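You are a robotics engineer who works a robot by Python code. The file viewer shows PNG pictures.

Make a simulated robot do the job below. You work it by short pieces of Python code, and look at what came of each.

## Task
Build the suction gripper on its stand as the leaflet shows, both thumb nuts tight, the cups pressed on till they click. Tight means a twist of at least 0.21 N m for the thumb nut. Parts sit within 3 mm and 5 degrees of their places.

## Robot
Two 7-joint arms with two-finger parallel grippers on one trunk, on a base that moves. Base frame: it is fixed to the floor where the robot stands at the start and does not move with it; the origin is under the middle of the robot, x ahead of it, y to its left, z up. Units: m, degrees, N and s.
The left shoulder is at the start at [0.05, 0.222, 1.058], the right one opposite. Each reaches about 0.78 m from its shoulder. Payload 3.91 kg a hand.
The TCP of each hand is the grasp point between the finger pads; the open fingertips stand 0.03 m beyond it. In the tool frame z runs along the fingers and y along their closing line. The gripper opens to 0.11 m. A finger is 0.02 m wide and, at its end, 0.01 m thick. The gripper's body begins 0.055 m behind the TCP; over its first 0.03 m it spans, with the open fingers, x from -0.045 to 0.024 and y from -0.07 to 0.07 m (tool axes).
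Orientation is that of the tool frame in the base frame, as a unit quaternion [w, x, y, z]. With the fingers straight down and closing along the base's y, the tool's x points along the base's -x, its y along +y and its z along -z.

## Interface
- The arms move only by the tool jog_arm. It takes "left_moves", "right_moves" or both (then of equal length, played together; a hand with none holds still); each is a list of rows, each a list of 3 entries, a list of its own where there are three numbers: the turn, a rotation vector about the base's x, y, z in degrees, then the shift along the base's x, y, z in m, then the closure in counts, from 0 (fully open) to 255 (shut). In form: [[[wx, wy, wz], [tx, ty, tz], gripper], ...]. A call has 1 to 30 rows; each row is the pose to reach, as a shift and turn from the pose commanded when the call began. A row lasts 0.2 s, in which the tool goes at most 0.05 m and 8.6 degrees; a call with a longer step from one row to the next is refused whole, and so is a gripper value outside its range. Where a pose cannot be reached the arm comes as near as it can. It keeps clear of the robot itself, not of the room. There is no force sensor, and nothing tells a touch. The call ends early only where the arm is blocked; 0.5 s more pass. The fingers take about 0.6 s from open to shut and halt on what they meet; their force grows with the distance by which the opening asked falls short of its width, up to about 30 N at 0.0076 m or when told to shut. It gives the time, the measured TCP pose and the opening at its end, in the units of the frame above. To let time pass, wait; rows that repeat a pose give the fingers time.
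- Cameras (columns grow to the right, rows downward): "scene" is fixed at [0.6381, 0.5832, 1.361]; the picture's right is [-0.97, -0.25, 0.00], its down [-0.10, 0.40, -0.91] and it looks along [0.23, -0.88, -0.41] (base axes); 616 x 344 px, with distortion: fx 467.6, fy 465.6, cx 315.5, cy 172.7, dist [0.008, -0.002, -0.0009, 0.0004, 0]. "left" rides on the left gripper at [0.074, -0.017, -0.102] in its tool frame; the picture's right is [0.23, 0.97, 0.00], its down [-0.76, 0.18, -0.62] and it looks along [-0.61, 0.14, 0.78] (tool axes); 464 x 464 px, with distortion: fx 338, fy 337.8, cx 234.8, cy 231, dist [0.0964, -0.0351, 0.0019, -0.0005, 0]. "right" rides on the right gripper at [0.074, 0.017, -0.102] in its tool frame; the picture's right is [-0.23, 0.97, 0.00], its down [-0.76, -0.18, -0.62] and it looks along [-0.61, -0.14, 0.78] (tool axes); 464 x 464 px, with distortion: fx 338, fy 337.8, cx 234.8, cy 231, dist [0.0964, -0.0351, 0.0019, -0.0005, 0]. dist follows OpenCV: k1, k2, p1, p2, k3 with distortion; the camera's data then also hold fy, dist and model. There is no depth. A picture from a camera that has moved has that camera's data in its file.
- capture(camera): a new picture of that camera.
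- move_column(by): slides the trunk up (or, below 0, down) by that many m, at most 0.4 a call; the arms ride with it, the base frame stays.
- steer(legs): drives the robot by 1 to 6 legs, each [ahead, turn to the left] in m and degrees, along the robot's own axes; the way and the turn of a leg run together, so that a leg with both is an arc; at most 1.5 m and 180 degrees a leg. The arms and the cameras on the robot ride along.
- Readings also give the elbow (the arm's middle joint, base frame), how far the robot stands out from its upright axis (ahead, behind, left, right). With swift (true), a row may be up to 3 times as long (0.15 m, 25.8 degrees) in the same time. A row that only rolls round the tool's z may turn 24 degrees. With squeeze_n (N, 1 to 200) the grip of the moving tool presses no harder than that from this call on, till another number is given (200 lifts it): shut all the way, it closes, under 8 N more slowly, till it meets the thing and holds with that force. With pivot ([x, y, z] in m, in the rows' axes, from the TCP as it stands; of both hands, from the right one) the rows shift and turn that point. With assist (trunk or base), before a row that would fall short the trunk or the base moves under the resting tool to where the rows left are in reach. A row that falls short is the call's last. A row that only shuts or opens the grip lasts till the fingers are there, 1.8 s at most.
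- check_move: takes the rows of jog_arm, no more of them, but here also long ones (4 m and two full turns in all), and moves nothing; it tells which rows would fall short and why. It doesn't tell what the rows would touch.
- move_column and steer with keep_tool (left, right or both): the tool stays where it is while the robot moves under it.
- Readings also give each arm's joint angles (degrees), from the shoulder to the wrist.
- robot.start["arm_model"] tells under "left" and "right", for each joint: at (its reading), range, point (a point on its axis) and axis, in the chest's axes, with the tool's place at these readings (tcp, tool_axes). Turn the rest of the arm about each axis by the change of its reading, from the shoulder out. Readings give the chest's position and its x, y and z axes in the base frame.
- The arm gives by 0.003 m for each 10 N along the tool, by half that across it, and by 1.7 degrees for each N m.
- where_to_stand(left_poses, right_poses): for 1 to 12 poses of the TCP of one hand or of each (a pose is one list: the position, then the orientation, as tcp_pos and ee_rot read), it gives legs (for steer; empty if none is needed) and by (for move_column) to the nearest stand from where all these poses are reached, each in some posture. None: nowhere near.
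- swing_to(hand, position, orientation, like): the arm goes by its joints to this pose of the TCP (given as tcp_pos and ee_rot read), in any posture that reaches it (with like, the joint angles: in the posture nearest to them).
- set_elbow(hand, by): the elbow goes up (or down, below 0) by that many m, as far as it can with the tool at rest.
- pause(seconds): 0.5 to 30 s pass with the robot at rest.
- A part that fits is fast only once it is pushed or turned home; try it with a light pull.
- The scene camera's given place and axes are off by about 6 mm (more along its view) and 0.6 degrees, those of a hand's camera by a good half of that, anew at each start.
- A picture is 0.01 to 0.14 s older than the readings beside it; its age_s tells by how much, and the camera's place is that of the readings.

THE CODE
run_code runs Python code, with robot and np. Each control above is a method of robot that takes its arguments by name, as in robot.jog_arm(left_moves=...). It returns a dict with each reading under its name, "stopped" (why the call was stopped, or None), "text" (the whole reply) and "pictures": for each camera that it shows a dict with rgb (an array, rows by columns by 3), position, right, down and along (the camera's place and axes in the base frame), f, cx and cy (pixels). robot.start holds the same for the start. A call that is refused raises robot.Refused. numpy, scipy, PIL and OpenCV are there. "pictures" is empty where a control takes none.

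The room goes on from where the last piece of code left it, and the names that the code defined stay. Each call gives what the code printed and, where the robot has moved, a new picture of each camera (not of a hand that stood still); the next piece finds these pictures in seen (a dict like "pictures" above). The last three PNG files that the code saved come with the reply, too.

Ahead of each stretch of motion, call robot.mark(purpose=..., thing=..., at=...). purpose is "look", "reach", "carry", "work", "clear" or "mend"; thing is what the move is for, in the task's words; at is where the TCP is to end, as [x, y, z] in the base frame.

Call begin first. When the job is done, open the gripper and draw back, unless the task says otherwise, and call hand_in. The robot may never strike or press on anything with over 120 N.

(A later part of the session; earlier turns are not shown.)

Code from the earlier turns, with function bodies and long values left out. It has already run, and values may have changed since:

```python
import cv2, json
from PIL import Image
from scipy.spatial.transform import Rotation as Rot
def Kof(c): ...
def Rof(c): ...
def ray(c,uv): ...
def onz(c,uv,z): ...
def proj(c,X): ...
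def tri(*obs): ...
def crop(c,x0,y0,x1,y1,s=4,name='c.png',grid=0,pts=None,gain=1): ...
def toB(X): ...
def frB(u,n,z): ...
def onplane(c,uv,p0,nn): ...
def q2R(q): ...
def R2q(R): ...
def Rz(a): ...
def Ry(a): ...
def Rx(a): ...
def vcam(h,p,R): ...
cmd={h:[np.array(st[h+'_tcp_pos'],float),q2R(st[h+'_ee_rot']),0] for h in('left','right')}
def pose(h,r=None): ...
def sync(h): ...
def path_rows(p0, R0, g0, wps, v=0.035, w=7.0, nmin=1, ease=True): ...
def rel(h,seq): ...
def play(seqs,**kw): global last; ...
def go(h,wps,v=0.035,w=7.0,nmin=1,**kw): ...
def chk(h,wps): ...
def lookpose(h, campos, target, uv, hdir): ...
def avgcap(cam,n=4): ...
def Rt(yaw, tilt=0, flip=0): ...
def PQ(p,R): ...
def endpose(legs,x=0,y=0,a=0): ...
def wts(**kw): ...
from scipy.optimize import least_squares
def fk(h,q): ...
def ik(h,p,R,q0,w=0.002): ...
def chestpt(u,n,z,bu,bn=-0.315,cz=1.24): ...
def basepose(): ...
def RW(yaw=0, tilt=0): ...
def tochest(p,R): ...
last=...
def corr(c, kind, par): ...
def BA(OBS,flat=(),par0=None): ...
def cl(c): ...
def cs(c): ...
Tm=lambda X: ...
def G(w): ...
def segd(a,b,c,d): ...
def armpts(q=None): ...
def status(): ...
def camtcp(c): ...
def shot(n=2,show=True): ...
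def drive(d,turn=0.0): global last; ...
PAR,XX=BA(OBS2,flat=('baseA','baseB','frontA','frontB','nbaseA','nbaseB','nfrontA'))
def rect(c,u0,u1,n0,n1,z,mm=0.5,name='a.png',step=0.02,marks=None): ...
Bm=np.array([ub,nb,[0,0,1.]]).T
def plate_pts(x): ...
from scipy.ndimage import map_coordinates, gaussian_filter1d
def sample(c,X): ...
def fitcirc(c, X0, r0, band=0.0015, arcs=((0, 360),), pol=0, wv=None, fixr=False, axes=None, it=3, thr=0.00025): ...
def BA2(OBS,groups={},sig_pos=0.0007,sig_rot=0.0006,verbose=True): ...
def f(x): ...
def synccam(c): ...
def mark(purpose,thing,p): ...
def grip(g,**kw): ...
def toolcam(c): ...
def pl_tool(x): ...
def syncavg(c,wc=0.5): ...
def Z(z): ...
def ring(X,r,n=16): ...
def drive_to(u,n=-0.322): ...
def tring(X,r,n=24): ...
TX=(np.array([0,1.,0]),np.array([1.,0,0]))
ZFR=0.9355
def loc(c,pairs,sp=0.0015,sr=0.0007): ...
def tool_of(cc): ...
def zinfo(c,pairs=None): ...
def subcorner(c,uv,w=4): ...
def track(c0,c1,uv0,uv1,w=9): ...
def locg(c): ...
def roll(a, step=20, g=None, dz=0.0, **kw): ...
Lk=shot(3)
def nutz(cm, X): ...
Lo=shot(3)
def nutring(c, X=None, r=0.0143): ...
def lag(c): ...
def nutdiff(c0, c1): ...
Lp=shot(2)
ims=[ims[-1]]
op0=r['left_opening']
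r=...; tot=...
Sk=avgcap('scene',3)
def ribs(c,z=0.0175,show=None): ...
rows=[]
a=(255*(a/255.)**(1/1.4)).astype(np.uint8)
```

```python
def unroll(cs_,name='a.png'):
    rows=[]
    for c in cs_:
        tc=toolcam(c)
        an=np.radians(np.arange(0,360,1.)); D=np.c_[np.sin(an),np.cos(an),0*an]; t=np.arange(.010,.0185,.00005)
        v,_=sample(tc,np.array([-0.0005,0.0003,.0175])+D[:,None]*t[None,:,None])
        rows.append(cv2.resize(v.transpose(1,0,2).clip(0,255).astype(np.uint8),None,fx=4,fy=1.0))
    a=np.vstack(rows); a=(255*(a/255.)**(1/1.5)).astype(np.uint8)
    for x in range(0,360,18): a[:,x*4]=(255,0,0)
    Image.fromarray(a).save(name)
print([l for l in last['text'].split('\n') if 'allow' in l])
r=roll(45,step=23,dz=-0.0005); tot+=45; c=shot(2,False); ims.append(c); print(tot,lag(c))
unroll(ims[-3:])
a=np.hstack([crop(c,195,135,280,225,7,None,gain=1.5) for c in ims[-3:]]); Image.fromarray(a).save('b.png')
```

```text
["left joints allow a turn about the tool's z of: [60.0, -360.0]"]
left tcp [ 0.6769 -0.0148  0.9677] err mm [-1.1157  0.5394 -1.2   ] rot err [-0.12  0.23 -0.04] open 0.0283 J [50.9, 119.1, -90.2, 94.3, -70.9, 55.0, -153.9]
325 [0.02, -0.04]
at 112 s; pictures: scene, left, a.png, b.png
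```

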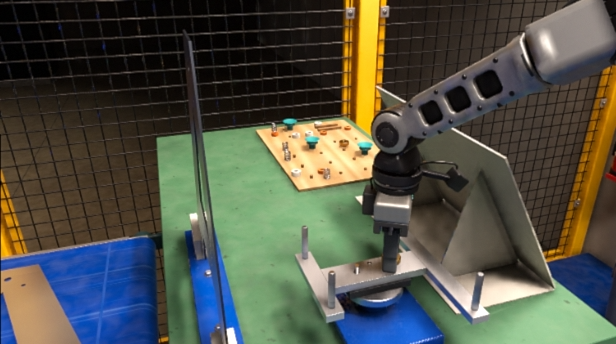

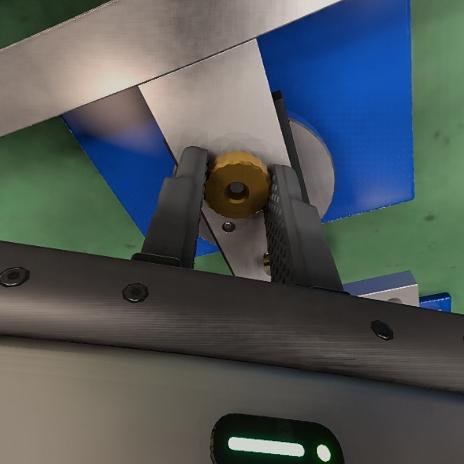

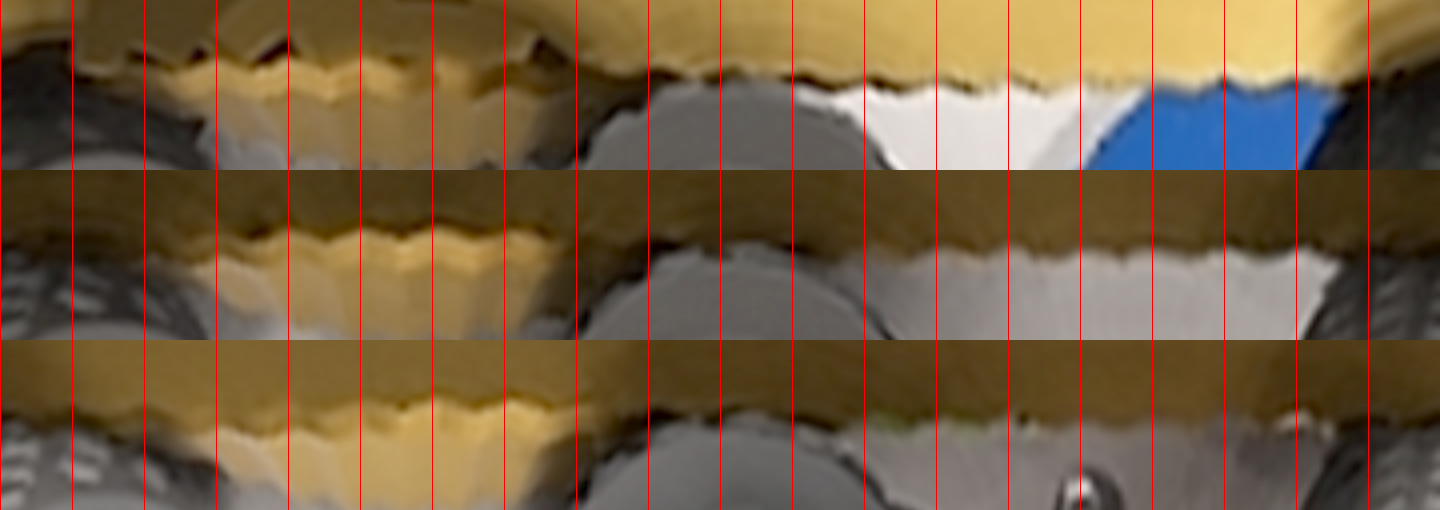

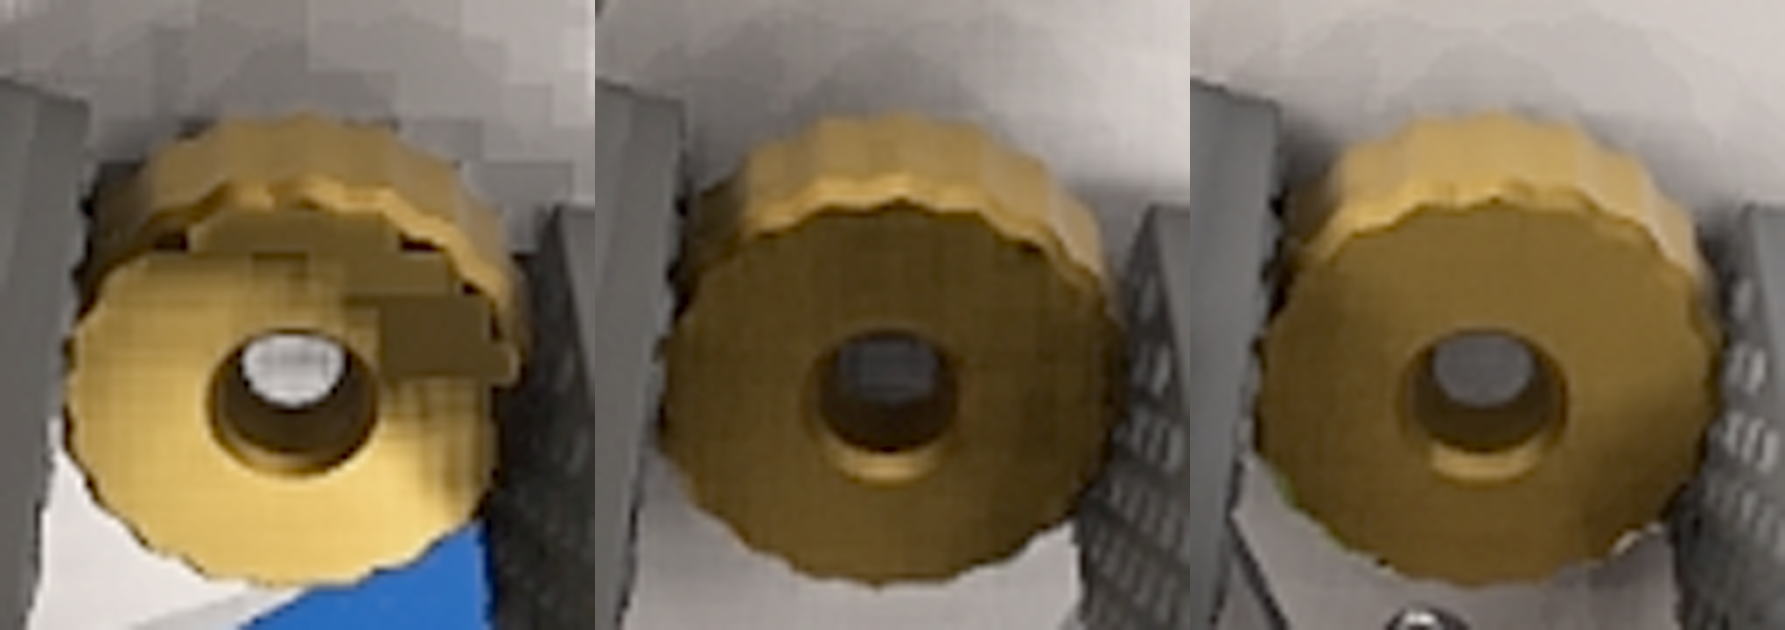

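```python
Lq=shot(4)
def borecrop(c,cy):
    return crop(c,222,cy-16,252,cy+14,18,None,gain=1.7,grid=5)
a=np.hstack([borecrop(Lk,187),borecrop(Lo,191),borecrop(Lq,191)]); Image.fromarray(a).save('b.png')
for c in (Lk,Lo,Lq):
    g=c['rgb'][174:205,235:240].astype(float).mean(1); print((g[:,2]).round(0).astype(int)); print((g[:,0]).round(0).astype(int)); print()
```

```text
cam-tcp minus reading mm [-0.1143  1.1853  0.7149] minus cmd [-1.0131  1.7251 -1.916 ] rot vs cmd [-0.05  0.08  0.02]
[12 14 19  7  8 21 22 21 26 26 24 20  6  5  5  4  4  4  5  1  0 20 52 54 47  1  9 14 14 12 14]
[ 62  62  61  36  24  29  28  27  33  34  36  38  28  29  28  27  27  29  30  29  32  89 146 155 135  66  64  64  63  62  64]

[19 20 19 19 20 23 23 22 45 47 46 48 48 45 42 41 27 10  7  5  5  6  7  4  0 30 42 47 28  2 13]
[ 85  85  84  85  86  85  73  54  61  55  52  53  54  51  49  52  44  35  34  33  34  35  39  42  47 101 129 136 105  65  68]

[20 19 19 19 20 20 23 29 15 36 40 43 45 43 42 41 42 40 27  5  4  4  3  3  0  1 33 33 42 17  6]
[ 85  84  84  85  86  85  85  80  48  52  47  47  49  47  47  46  48  48  39  22  25  25  25  28  30  40  98 112 120  84  61]
at 112 s; pictures: b.png
```

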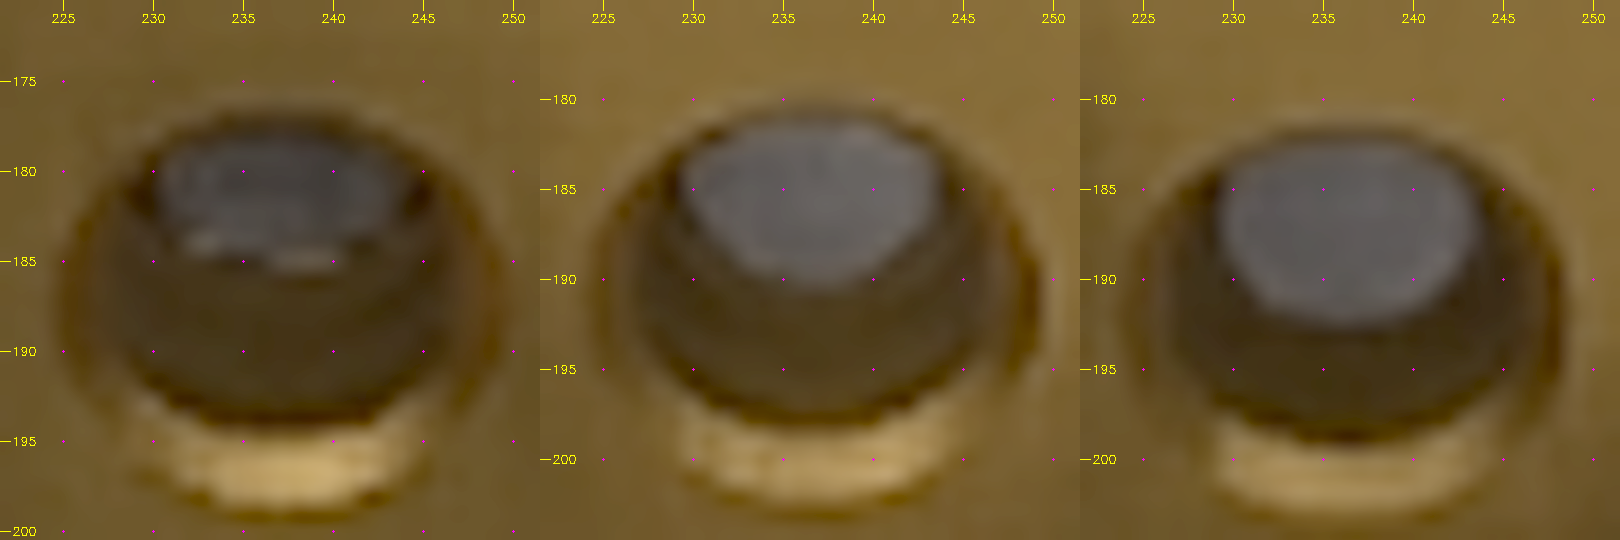

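```python
def stroke(steps,back,dz=-0.0008):
    global ims
    if back:
        grip(G(.038)); roll(-back,step=23); grip(255)
    ims=[shot(2,False)]; tot=0
    for a in steps:
        r=roll(a,step=23,dz=dz*a/320); tot+=a; c=shot(2,False); ims.append(c); lg=lag(c); print('   turned',tot,'lag',lg)
        if np.mean(lg)>0.45 or r['stopped']: break
    unroll(ims)
    Sk=avgcap('scene',2); crop(Sk,290,195,500,330,5,'c.png',gain=1.2,pts=[(304.3,227),(480.3,273.5),(331.3,272.7)])
    return tot
tot=stroke((63,63,63,63,63),325)
```

```text
left tcp [ 0.6775 -0.0165  0.9685] err mm [-0.5157 -1.1606 -0.4   ] rot err [-0.12  0.11 -0.27] open 0.038 J [50.8, 119.1, -90.0, 94.2, -70.9, 55.1, -154.2]
left tcp [ 0.678  -0.0156  0.9684] err mm [-0.0157 -0.2606 -0.5   ] rot err [-0.03 -0.11  0.2 ] open 0.038 J [-9.7, 125.8, -69.3, 94.3, -13.7, 32.0, 136.0]
left tcp [ 0.6779 -0.0156  0.9683] err mm [-0.1157 -0.2606 -0.6   ] rot err [-0.11  0.03  0.2 ] open 0.0285 J [-9.6, 125.7, -69.3, 94.3, -13.7, 32.0, 136.0]
left tcp [ 0.6759 -0.0162  0.9681] err mm [-2.1157 -0.8606 -0.6425] rot err [ 0.1   0.24 -0.37] open 0.0284 J [4.5, 123.0, -72.8, 94.5, -34.0, 35.4, 87.3]
   turned 63 lag [-0.42, -0.37]
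left tcp [ 0.675  -0.0151  0.9687] err mm [-3.0157  0.2394  0.115 ] rot err [ 0.23  0.04 -0.05] open 0.0284 J [20.3, 120.9, -78.1, 94.6, -50.3, 41.3, 35.1]
   turned 126 lag [-0.04, -0.05]
left tcp [ 0.6758 -0.0147  0.9671] err mm [-2.2157  0.6394 -1.3275] rot err [ 0.15  0.06 -0.19] open 0.0284 J [31.8, 119.9, -82.5, 94.6, -59.6, 46.2, -22.6]
   turned 189 lag [0.03, -0.19]
left tcp [ 0.6774 -0.0127  0.9671] err mm [-0.6157  2.6394 -1.17  ] rot err [ 0.3  -0.21 -0.33] open 0.0284 J [42.9, 119.4, -87.0, 94.7, -67.0, 50.9, -82.2]
   turned 252 lag [-0.09, -0.33]
left tcp [ 0.6779 -0.0155  0.9678] err mm [-0.1157 -0.1606 -0.3125] rot err [-0.01  0.11 -0.06] open 0.0284 J [51.4, 119.0, -90.5, 94.1, -71.3, 55.2, -144.0]
   turned 315 lag [-0.08, -0.06]
at 122 s; pictures: scene, left, a.png, c.png
```

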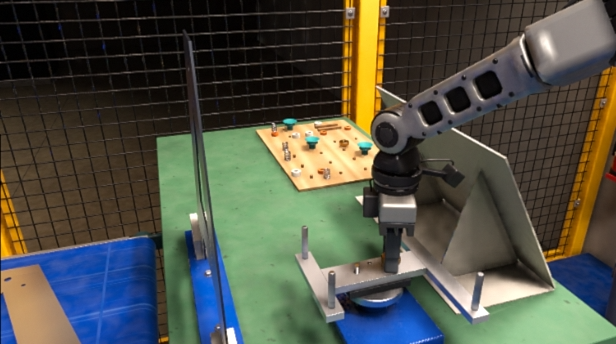

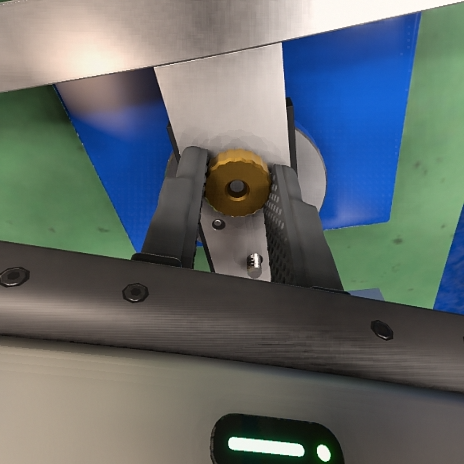

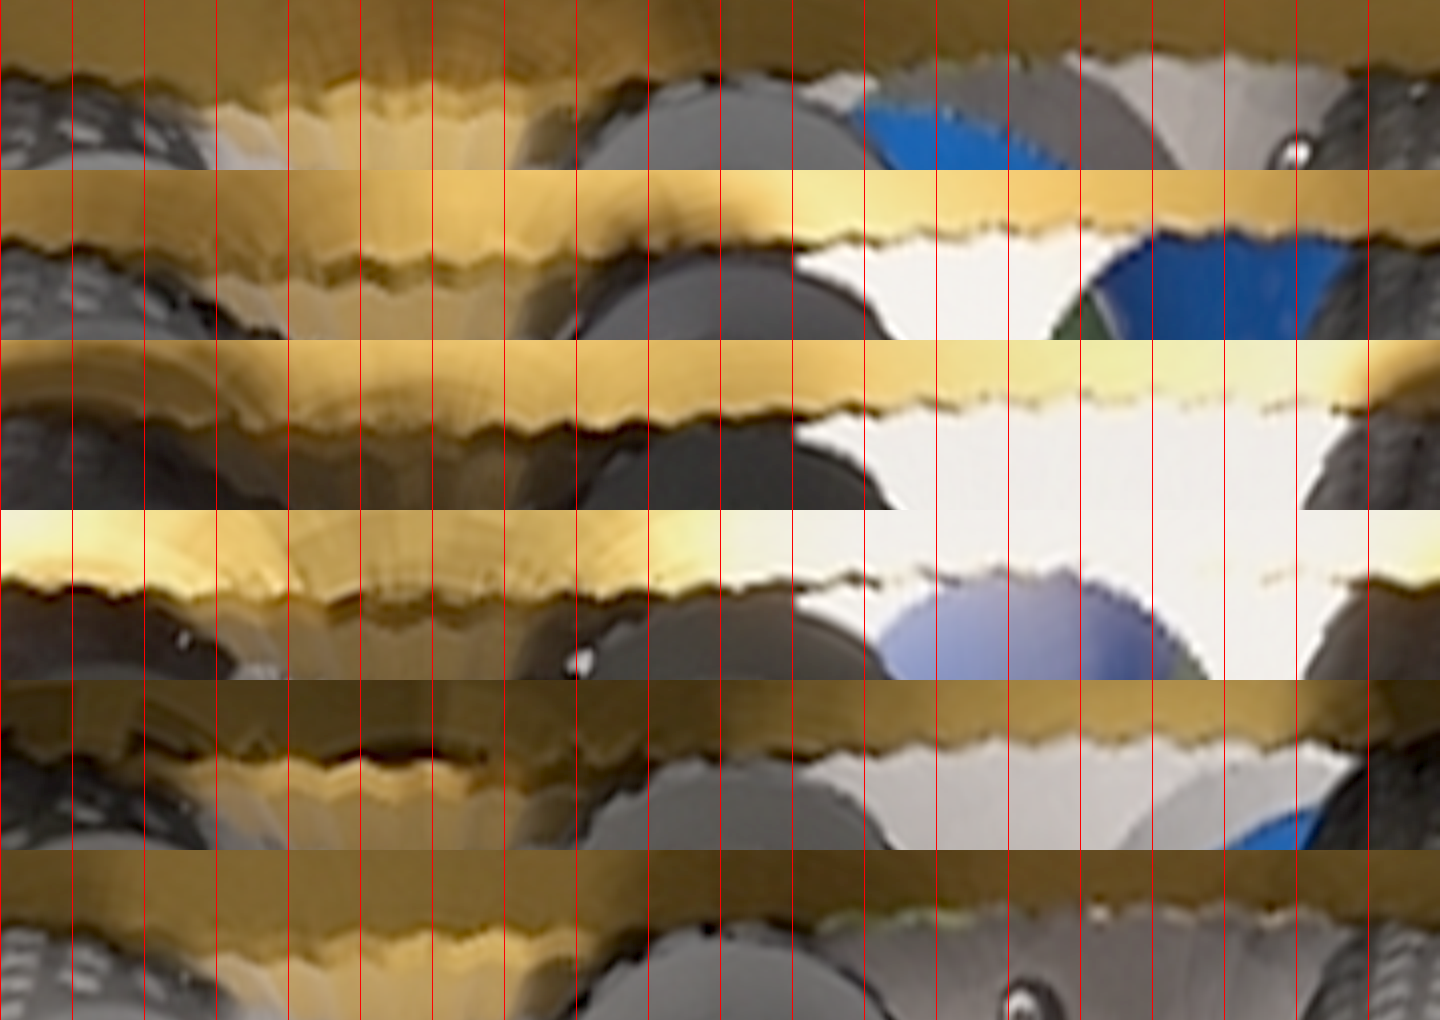

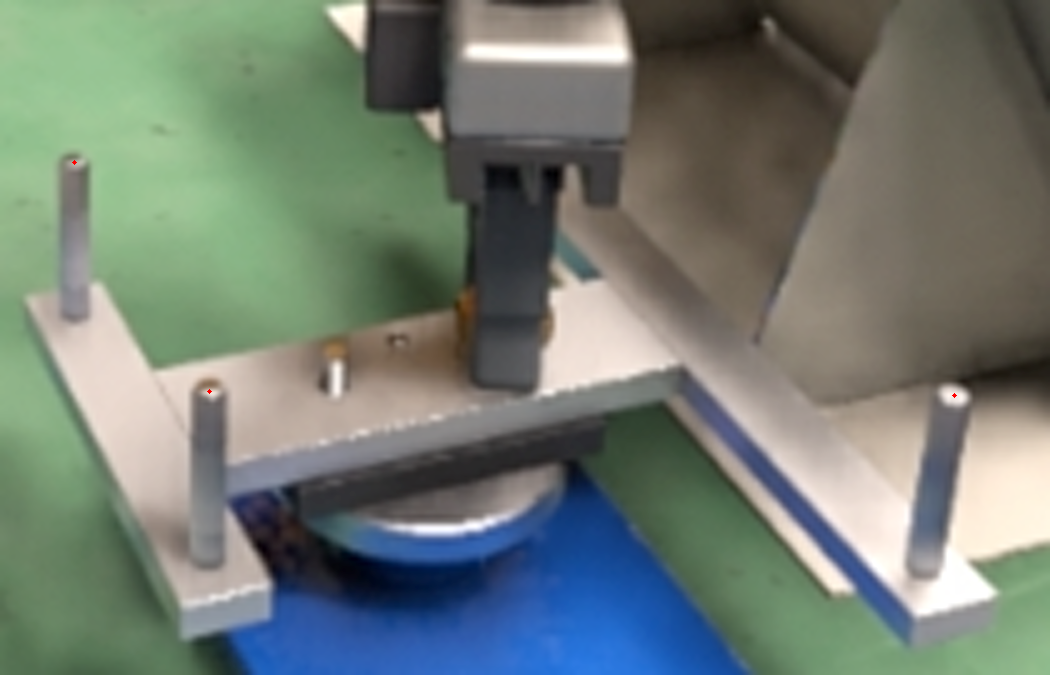

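```python
Lr=shot(4)
a=np.hstack([borecrop(Lo,191),borecrop(Lq,191),borecrop(Lr,189)]); Image.fromarray(a).save('b.png')
g=Lr['rgb'][174:205,235:240].astype(float).mean(1); print((g[:,2]).round(0).astype(int)); print((g[:,0]).round(0).astype(int))
```

```text
cam-tcp minus reading mm [-0.8111  0.7519  0.3021] minus cmd [ 0.5456  0.7255 -0.6156] rot vs cmd [-0.01  0.08 -0.08]
[18 19 20 20 23 23 34 50 52 49 48 47 46 45 43 44 43 33  8  4  2  2  0  3 56 45 55  0  9 13 14]
[ 82  83  83  81  79  66  60  61  58  54  53  52  51  49  47  49  49  43  23  23  23  27  28  45 136 137 140  66  66  66  66]
at 122 s; pictures: b.png
```

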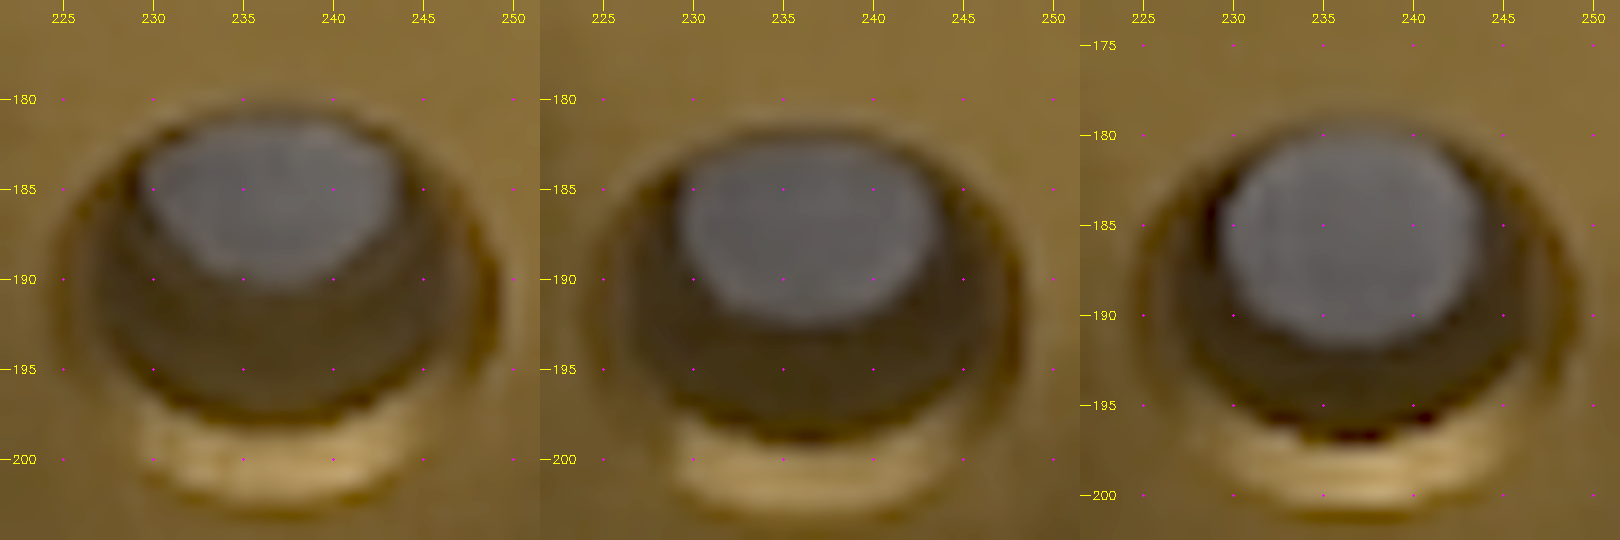

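```python
grip(G(.038)); roll(-315,step=23,dz=0.001); grip(255)
tot=stroke((81,81,81,81),0)
Ls=shot(4,False)
a=np.hstack([borecrop(Lr,189),borecrop(Ls,189)]); Image.fromarray(a).save('b.png')
```

```text
left tcp [ 0.6788 -0.0173  0.9676] err mm [ 0.7843 -1.9606 -0.5125] rot err [-0.12  0.1  -0.06] open 0.0382 J [51.4, 118.9, -90.3, 94.2, -71.3, 55.2, -143.8]
left tcp [ 0.6778 -0.0169  0.968 ] err mm [-0.2157 -1.5606 -1.1125] rot err [0.03 0.11 0.42] open 0.0382 J [-10.1, 125.7, -69.0, 94.4, -13.6, 31.8, 136.2]
left tcp [ 0.678  -0.0167  0.9682] err mm [-0.0157 -1.3606 -0.9125] rot err [ 0.14  0.08 -0.16] open 0.0289 J [-10.0, 125.7, -69.1, 94.4, -13.9, 31.8, 135.9]
left tcp [ 0.6769 -0.0161  0.9678] err mm [-1.1157 -0.7606 -1.11  ] rot err [ 0.19  0.12 -0.08] open 0.0289 J [10.0, 121.9, -74.5, 94.5, -40.5, 37.3, 74.0]
   turned 81 lag [-0.11, -0.08]
left tcp [ 0.6758 -0.0155  0.9672] err mm [-2.2157 -0.1606 -1.5075] rot err [ 0.5   0.27 -0.07] open 0.0289 J [28.2, 119.8, -81.1, 94.4, -57.1, 44.9, 3.1]
   turned 162 lag [-0.01, -0.07]
left tcp [ 0.677  -0.0156  0.9678] err mm [-1.0157 -0.2606 -0.705 ] rot err [-0.16  0.01  0.21] open 0.0288 J [42.4, 119.3, -86.9, 94.4, -65.8, 50.7, -73.7]
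   turned 243 lag [0.28, 0.21]
left tcp [ 0.6797 -0.0162  0.9686] err mm [ 1.6843 -0.8606  0.2975] rot err [-0.23 -0.12  0.33] open 0.0288 J [52.7, 119.1, -90.9, 94.1, -71.9, 55.7, -152.3]
   turned 324 lag [0.48, 0.33]
at 132 s; pictures: scene, left, a.png, c.png, b.png
```

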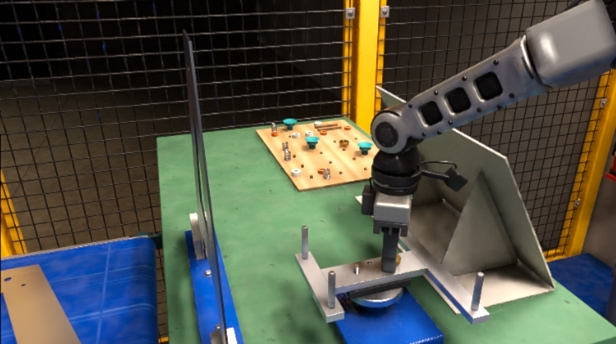

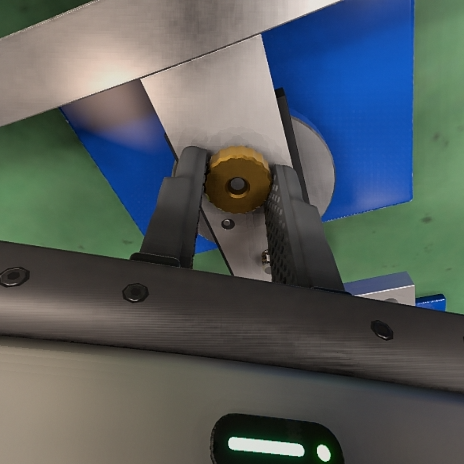

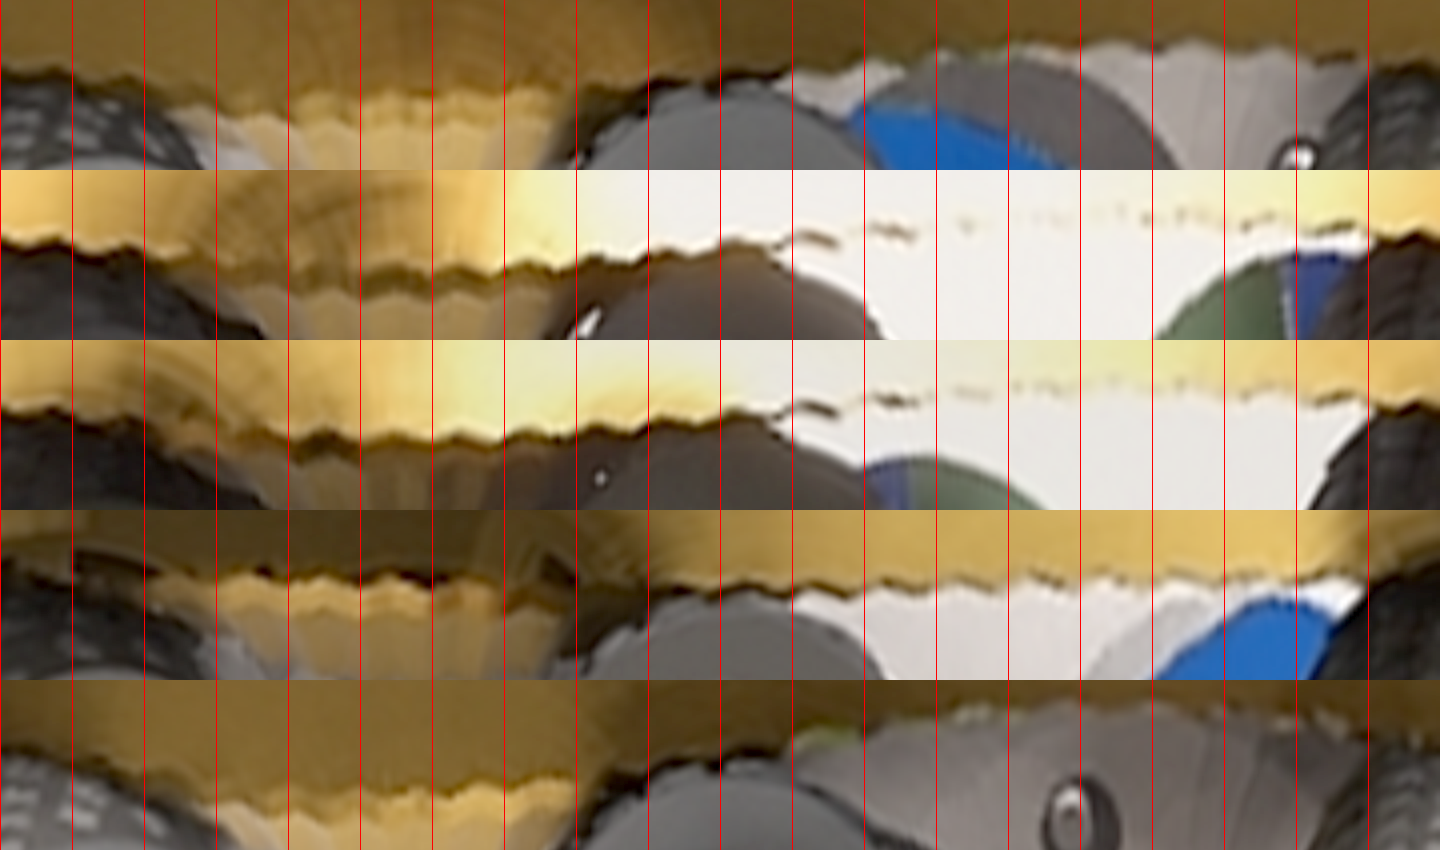

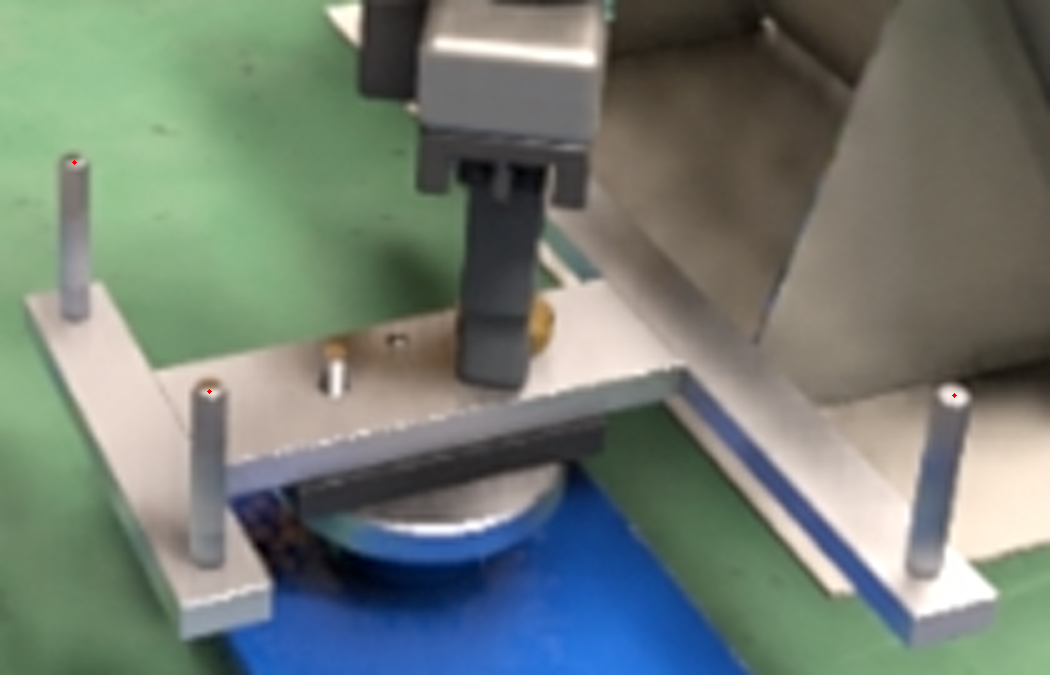

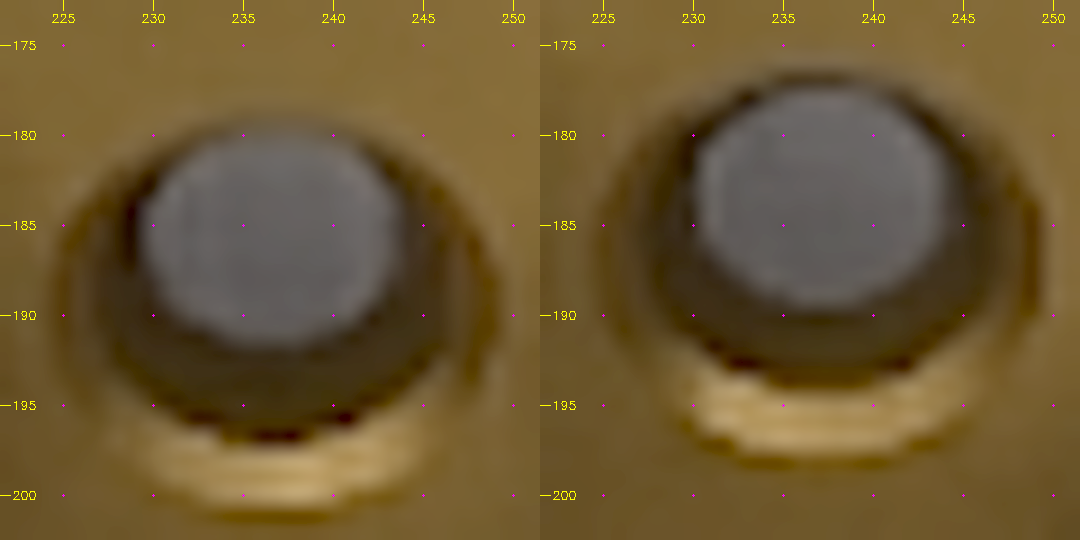

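```python
grip(G(.038)); c_open=shot(2,False); print('lag when open',lag(c_open))
roll(-300,step=23,dz=0.0005); grip(255)
ims=[shot(2,False)]; print('start lag',lag(ims[0])); tot=0
for a in (45,45):
    r=roll(a,step=15); tot+=a; c=shot(2,False); ims.append(c); lg=lag(c); print('   turned',tot,'lag',lg)
    if np.mean(lg)>0.8 or r['stopped']: break
unroll(ims)
Sk=avgcap('scene',2); crop(Sk,290,195,500,330,5,'c.png',gain=1.2,pts=[(304.3,227),(480.3,273.5),(331.3,272.7)])
```

```text
left tcp [ 0.6783 -0.0153  0.9678] err mm [ 0.2843  0.0394 -0.5025] rot err [-0.23 -0.12 -0.12] open 0.0379 J [52.6, 119.1, -90.8, 94.2, -72.0, 55.6, -152.7]
lag when open [-0.0, -0.12]
left tcp [ 0.6764 -0.0169  0.9696] err mm [-1.6157 -1.5606  0.7975] rot err [-0.04  0.16  0.19] open 0.0379 J [-2.9, 124.3, -70.8, 94.5, -24.1, 33.3, 119.8]
left tcp [ 0.6766 -0.0166  0.97  ] err mm [-1.4157 -1.2606  1.1975] rot err [-0.04  0.16  0.09] open 0.0288 J [-2.9, 124.3, -70.8, 94.4, -24.2, 33.4, 119.8]
start lag [0.17, 0.09]
left tcp [ 0.6781 -0.0163  0.9685] err mm [ 0.0843 -0.9606 -0.3025] rot err [0.11 0.23 0.1 ] open 0.0283 J [9.3, 122.1, -74.4, 94.2, -39.2, 37.4, 85.1]
   turned 45 lag [0.14, 0.1]
left tcp [ 0.6786 -0.0159  0.9683] err mm [ 0.5843 -0.5606 -0.5025] rot err [0.33 0.09 0.3 ] open 0.0288 J [18.6, 120.9, -77.4, 94.4, -49.1, 40.8, 46.9]
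   turned 90 lag [0.42, 0.3]
at 138 s; pictures: scene, left, a.png, c.png
```

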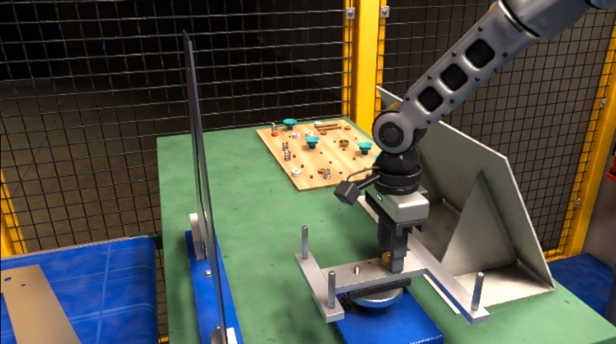

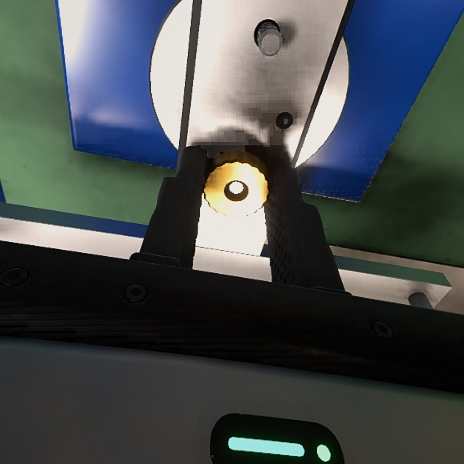

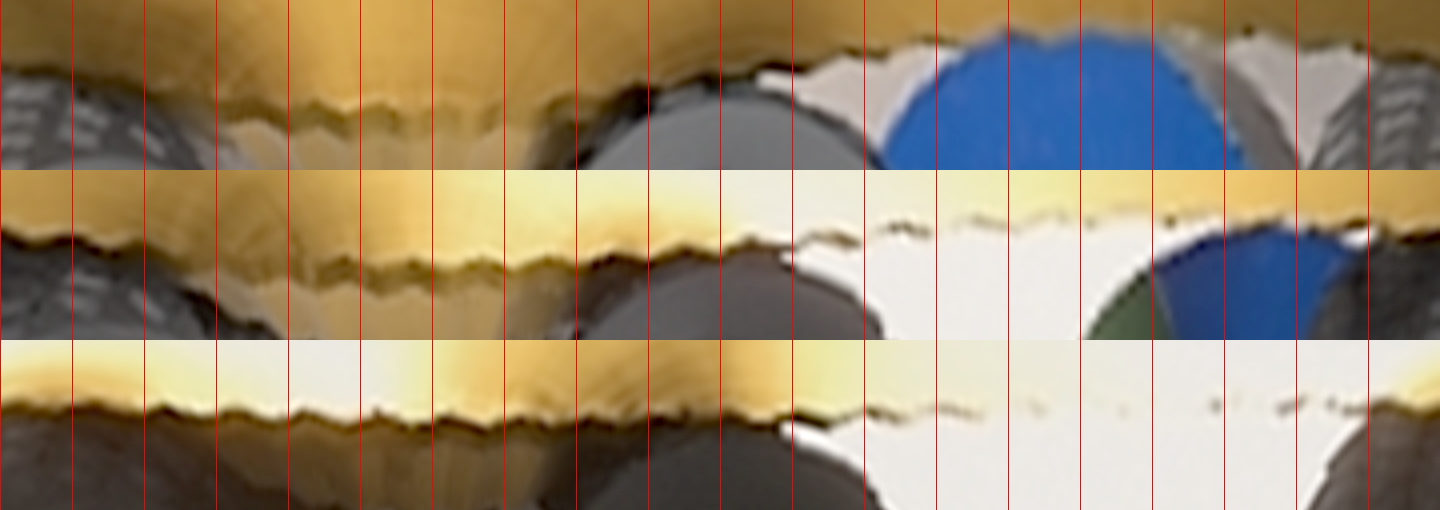

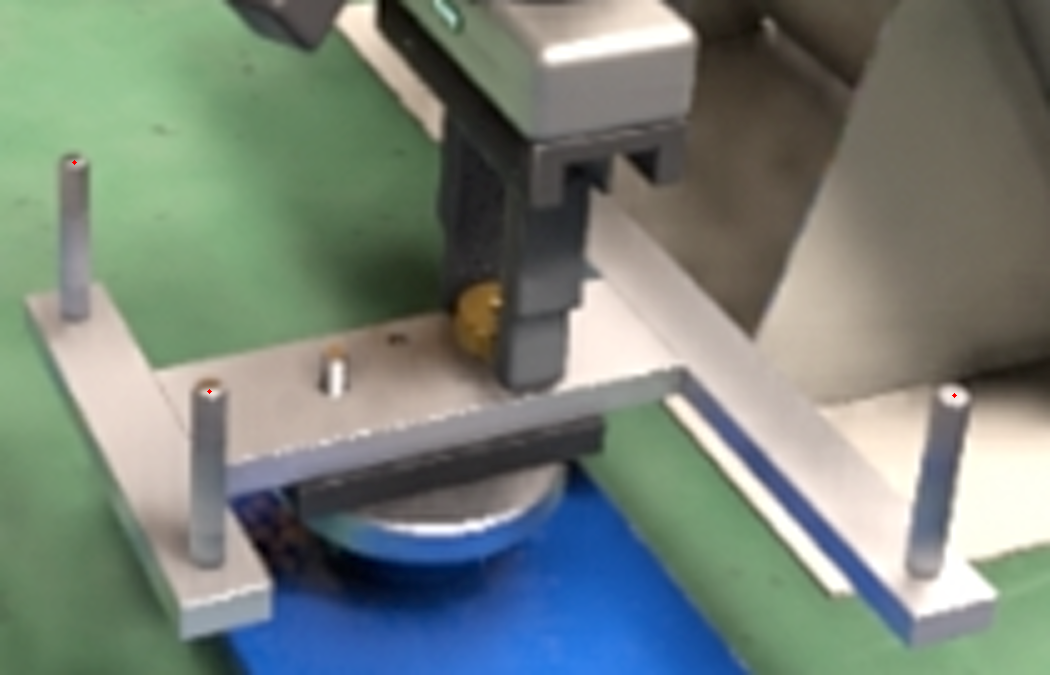

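```python
c0=shot(3,False)
r=roll(6,step=3); c1=shot(3,False); print(lag(c0),lag(c1))
unroll([c0,c1])
def imrot(ca,cb,z=ZFR):
    # turn of the camera about the vertical between two near pictures, from the frame's and stand's edges
    ga=cv2.cvtColor(ca['rgb'],cv2.COLOR_RGB2GRAY); gb=cv2.cvtColor(cb['rgb'],cv2.COLOR_RGB2GRAY)
    m=np.zeros_like(ga); m[5:235,5:459]=255; m[130:300,120:350]=0
    p=cv2.goodFeaturesToTrack(ga,120,0.01,6,mask=m); q,st_,er=cv2.calcOpticalFlowPyrLK(ga,gb,p,None,winSize=(15,15),maxLevel=2)
    ok=(st_.ravel()>0)&(er.ravel()<6); p=p.reshape(-1,2)[ok]; q=q.reshape(-1,2)[ok]; A=cl(ca)
    X=np.array([onz(A,u,0.88) for u in p]); ct=camtcp(ca)[0]
    def f(x):
        d=dict(A); M=Rot.from_rotvec([0,0,x[3]]).as_matrix(); d['position']=ct+M@(A['position']-ct)+x[:3]; d['right'],d['down'],d['along']=(M@Rof(A)).T
        return (proj(d,X)-q).ravel()
    s=least_squares(f,np.zeros(4),loss='cauchy',f_scale=.3,x_scale=1e-3); return np.degrees(s.x[3]).round(2),(Bm.T@s.x[:3]*1e3).round(2),len(p),np.median(np.abs(s.fun)).round(2)
def ribphase(c):
    tc=toolcam(c); o=fitcirc(tc,onz(tc,(236.5,188),.018),.0053,band=.0018,pol=1,axes=TX,fixr=True,thr=.0004); X=o['X']
    an=np.radians(np.arange(0,180,1.)); D=np.c_[np.sin(an),np.cos(an),0*an]; t=np.arange(.012,.0158,.00005); v,_=sample(tc,X+D[:,None]*t[None,:,None])
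    g=gaussian_filter1d(v.mean(2),3,axis=1,order=1); rr=t[g.argmin(1)]; rr=rr-np.polyval(np.polyfit(an,rr,3),an); z=(rr*np.exp(20j*an)).mean()
    return round(np.degrees(np.angle(z))/20%18,1),round(abs(z)*2e3,2)
print('rib phase',ribphase(c0),ribphase(c1))
```

```text
left tcp [ 0.6776 -0.0148  0.9689] err mm [-0.4157  0.5394  0.0975] rot err [ 0.25 -0.06  0.04] open 0.0288 J [19.9, 120.8, -78.0, 94.4, -50.2, 41.1, 41.3]
[6.42, 0.04] [0.09, 0.04]
rib phase (np.float64(12.1), np.float64(0.19)) (np.float64(0.4), np.float64(0.25))
at 139 s; pictures: scene, left, a.png
```

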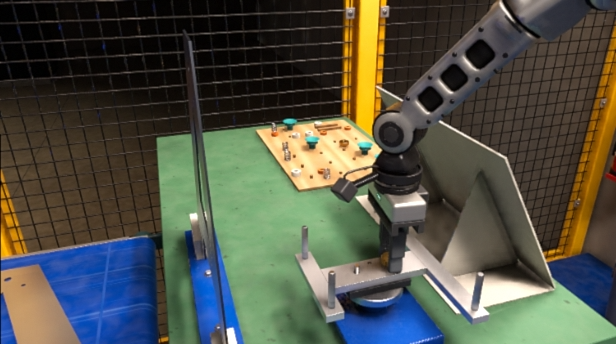

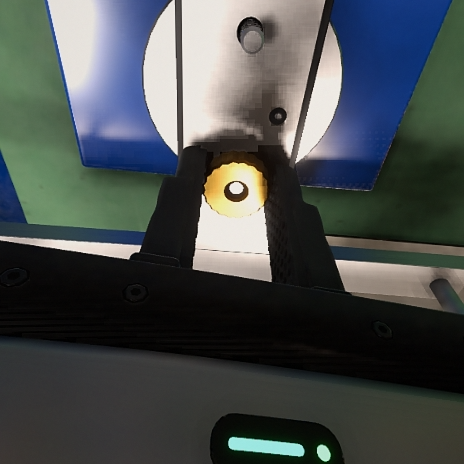

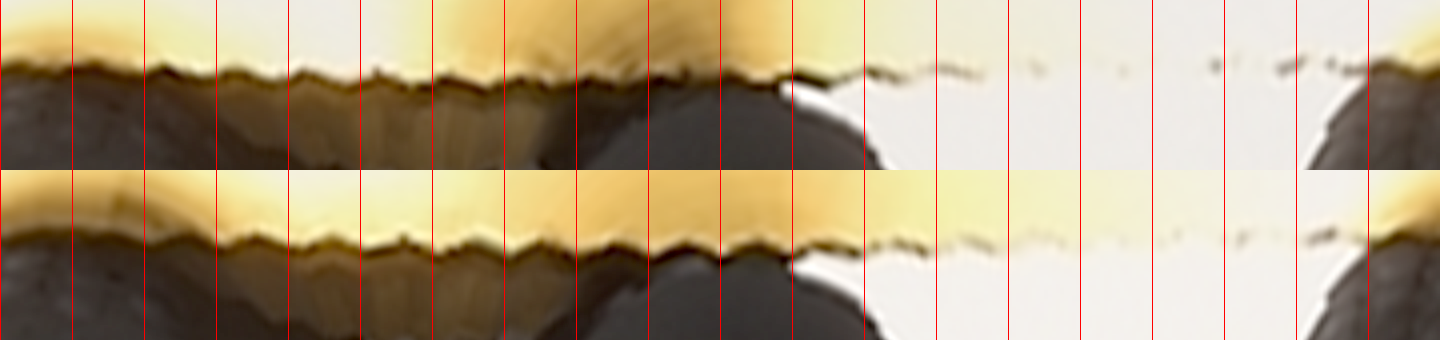

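```python
prev=c1
for k in range(3):
    r=roll(1.0); c=shot(3,False); print('   lag',lag(c),'rib',ribphase(c),'image turn',imrot(prev,c)); prev=c
```

```text
left tcp [ 0.6775 -0.0149  0.9689] err mm [-0.5157  0.4394  0.0975] rot err [ 0.5  -0.13  0.32] open 0.029 J [19.9, 120.8, -77.9, 94.5, -50.4, 41.1, 40.7]
   lag [0.34, 0.32] rib (np.float64(0.5), np.float64(0.24)) image turn (np.float64(-0.77), array([ 0.03, -0.03,  0.13]), 77, np.float64(0.62))
left tcp [ 0.6773 -0.015   0.9689] err mm [-0.7157  0.3394  0.0975] rot err [ 0.47 -0.02  0.63] open 0.029 J [20.0, 120.8, -77.9, 94.6, -50.6, 41.2, 40.2]
   lag [0.71, 0.63] rib (np.float64(1.5), np.float64(0.23)) image turn (np.float64(-0.85), array([ 0.02, -0.29, -0.26]), 37, np.float64(0.71))
left tcp [ 0.6771 -0.0152  0.9689] err mm [-0.9157  0.1394  0.0975] rot err [0.45 0.09 0.23] open 0.029 J [20.1, 120.8, -77.9, 94.7, -50.9, 41.3, 39.1]
   lag [0.35, 0.23] rib (np.float64(1.9), np.float64(0.16)) image turn (np.float64(-1.48), array([ 0.09, -0.33,  0.56]), 58, np.float64(0.69))
at 140 s; pictures: scene
```

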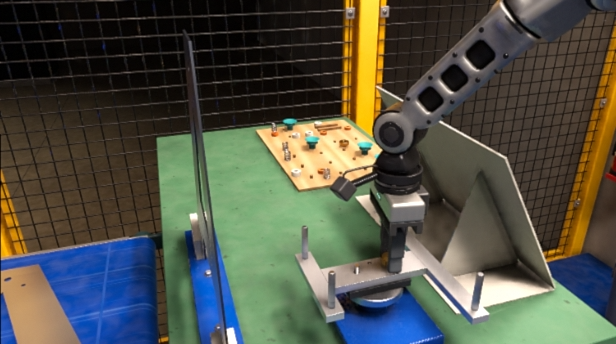

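```python
def leave(thing,n=0.32,z=1.07,u=None,yaw=0,op=0.05,up=0.05,op1=None):
    p=cmd['left'][0]; b=toB(p); cp,_,_,_=basepose(); pc=frB(cp[0]+0.15 if u is None else u,n,z); mark('clear',thing,pc)
    return go('left',[(p+Z(up),cmd['left'][1],G(op1 or op)),(pc,RW(yaw),G(op))],v=0.04,w=8)
mark('clear','thumb nut',frB(.15,.32,1.07))
grip(G(.040)); c=shot(3,False); print('lag open',lag(c))
leave('thumb nut',yaw=10)
Lt=shot(3); status()
crop(Lt,130,0,350,220,5,'b.png',grid=20)
mark('reach','second thumb nut',frB(.8187,.1113,.891))
drive_to(0.51)
La=shot(2); syncavg(La)
r=go('left',[(frB(.8187,.1113,.94),RW(25),G(.045))],v=0.045)
Lb=shot(3); status()
crop(Lb,0,0,464,310,3.5,'a.png',grid=20,pts=proj(cl(Lb),[XX['nut2']]))
```

```text
left tcp [ 0.6775 -0.016   0.9694] err mm [-0.5157 -0.6606  0.5975] rot err [ 0.36 -0.05 -0.13] open 0.0399 J [20.4, 120.8, -78.0, 94.7, -50.9, 41.2, 38.7]
lag open [-0.07, -0.13]
left tcp [ 0.6897 -0.0095  1.0694] err mm [-0.4205 -0.3019 -0.6   ] rot err [0.21 0.08 0.04] open 0.0499 J [19.4, 132.0, -70.8, 92.5, -42.3, 54.7, 53.0]
cam-tcp minus reading mm [ 1.9517 -0.8177  0.0707] minus cmd [ 0.4299  1.6361 -0.6624] rot vs cmd [0.26 0.03 0.07]
base [ 0.001  -0.3242  1.2386] -0.09 tcp [0.1509 0.3195 1.0694] elbow [-0.0035  0.1318  1.4154] leaflet dist: upper 0.273 fore 0.212 hand 0.153
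carried cmd minus reading mm [0.4899 1.2685 0.2554]
base [ 0.5143 -0.3245  1.2378] 0.17 tcp [0.662  0.3193 1.0689] elbow [0.5078 0.1315 1.4146] leaflet dist: upper 0.259 fore 0.240 hand 0.214
cam-tcp minus reading mm [ 2.4468 -0.5222  0.9462] minus cmd [ 0.9152  0.8037 -1.197 ] rot vs cmd [ 0.21  0.14 -0.04]
left tcp [ 0.8847 -0.6789  0.9419] err mm [0.0177 2.3717 1.9   ] rot err [-0.04 -0.16 -0.19] open 0.0451 J [-37.6, 138.6, -22.7, 115.2, -50.2, 19.0, 118.8]
cam-tcp minus reading mm [-0.2321 -0.3222  0.8227] minus cmd [-0.3757  2.3441  1.076 ] rot vs cmd [ 0.04 -0.19 -0.2 ]
base [ 0.5143 -0.3243  1.2378] 0.17 tcp [0.8167 0.1126 0.9419] elbow [0.7107 0.101  1.3994] leaflet dist: upper 0.281 fore 0.290 hand 0.303
at 148 s; pictures: scene, right, left, b.png, a.png
```

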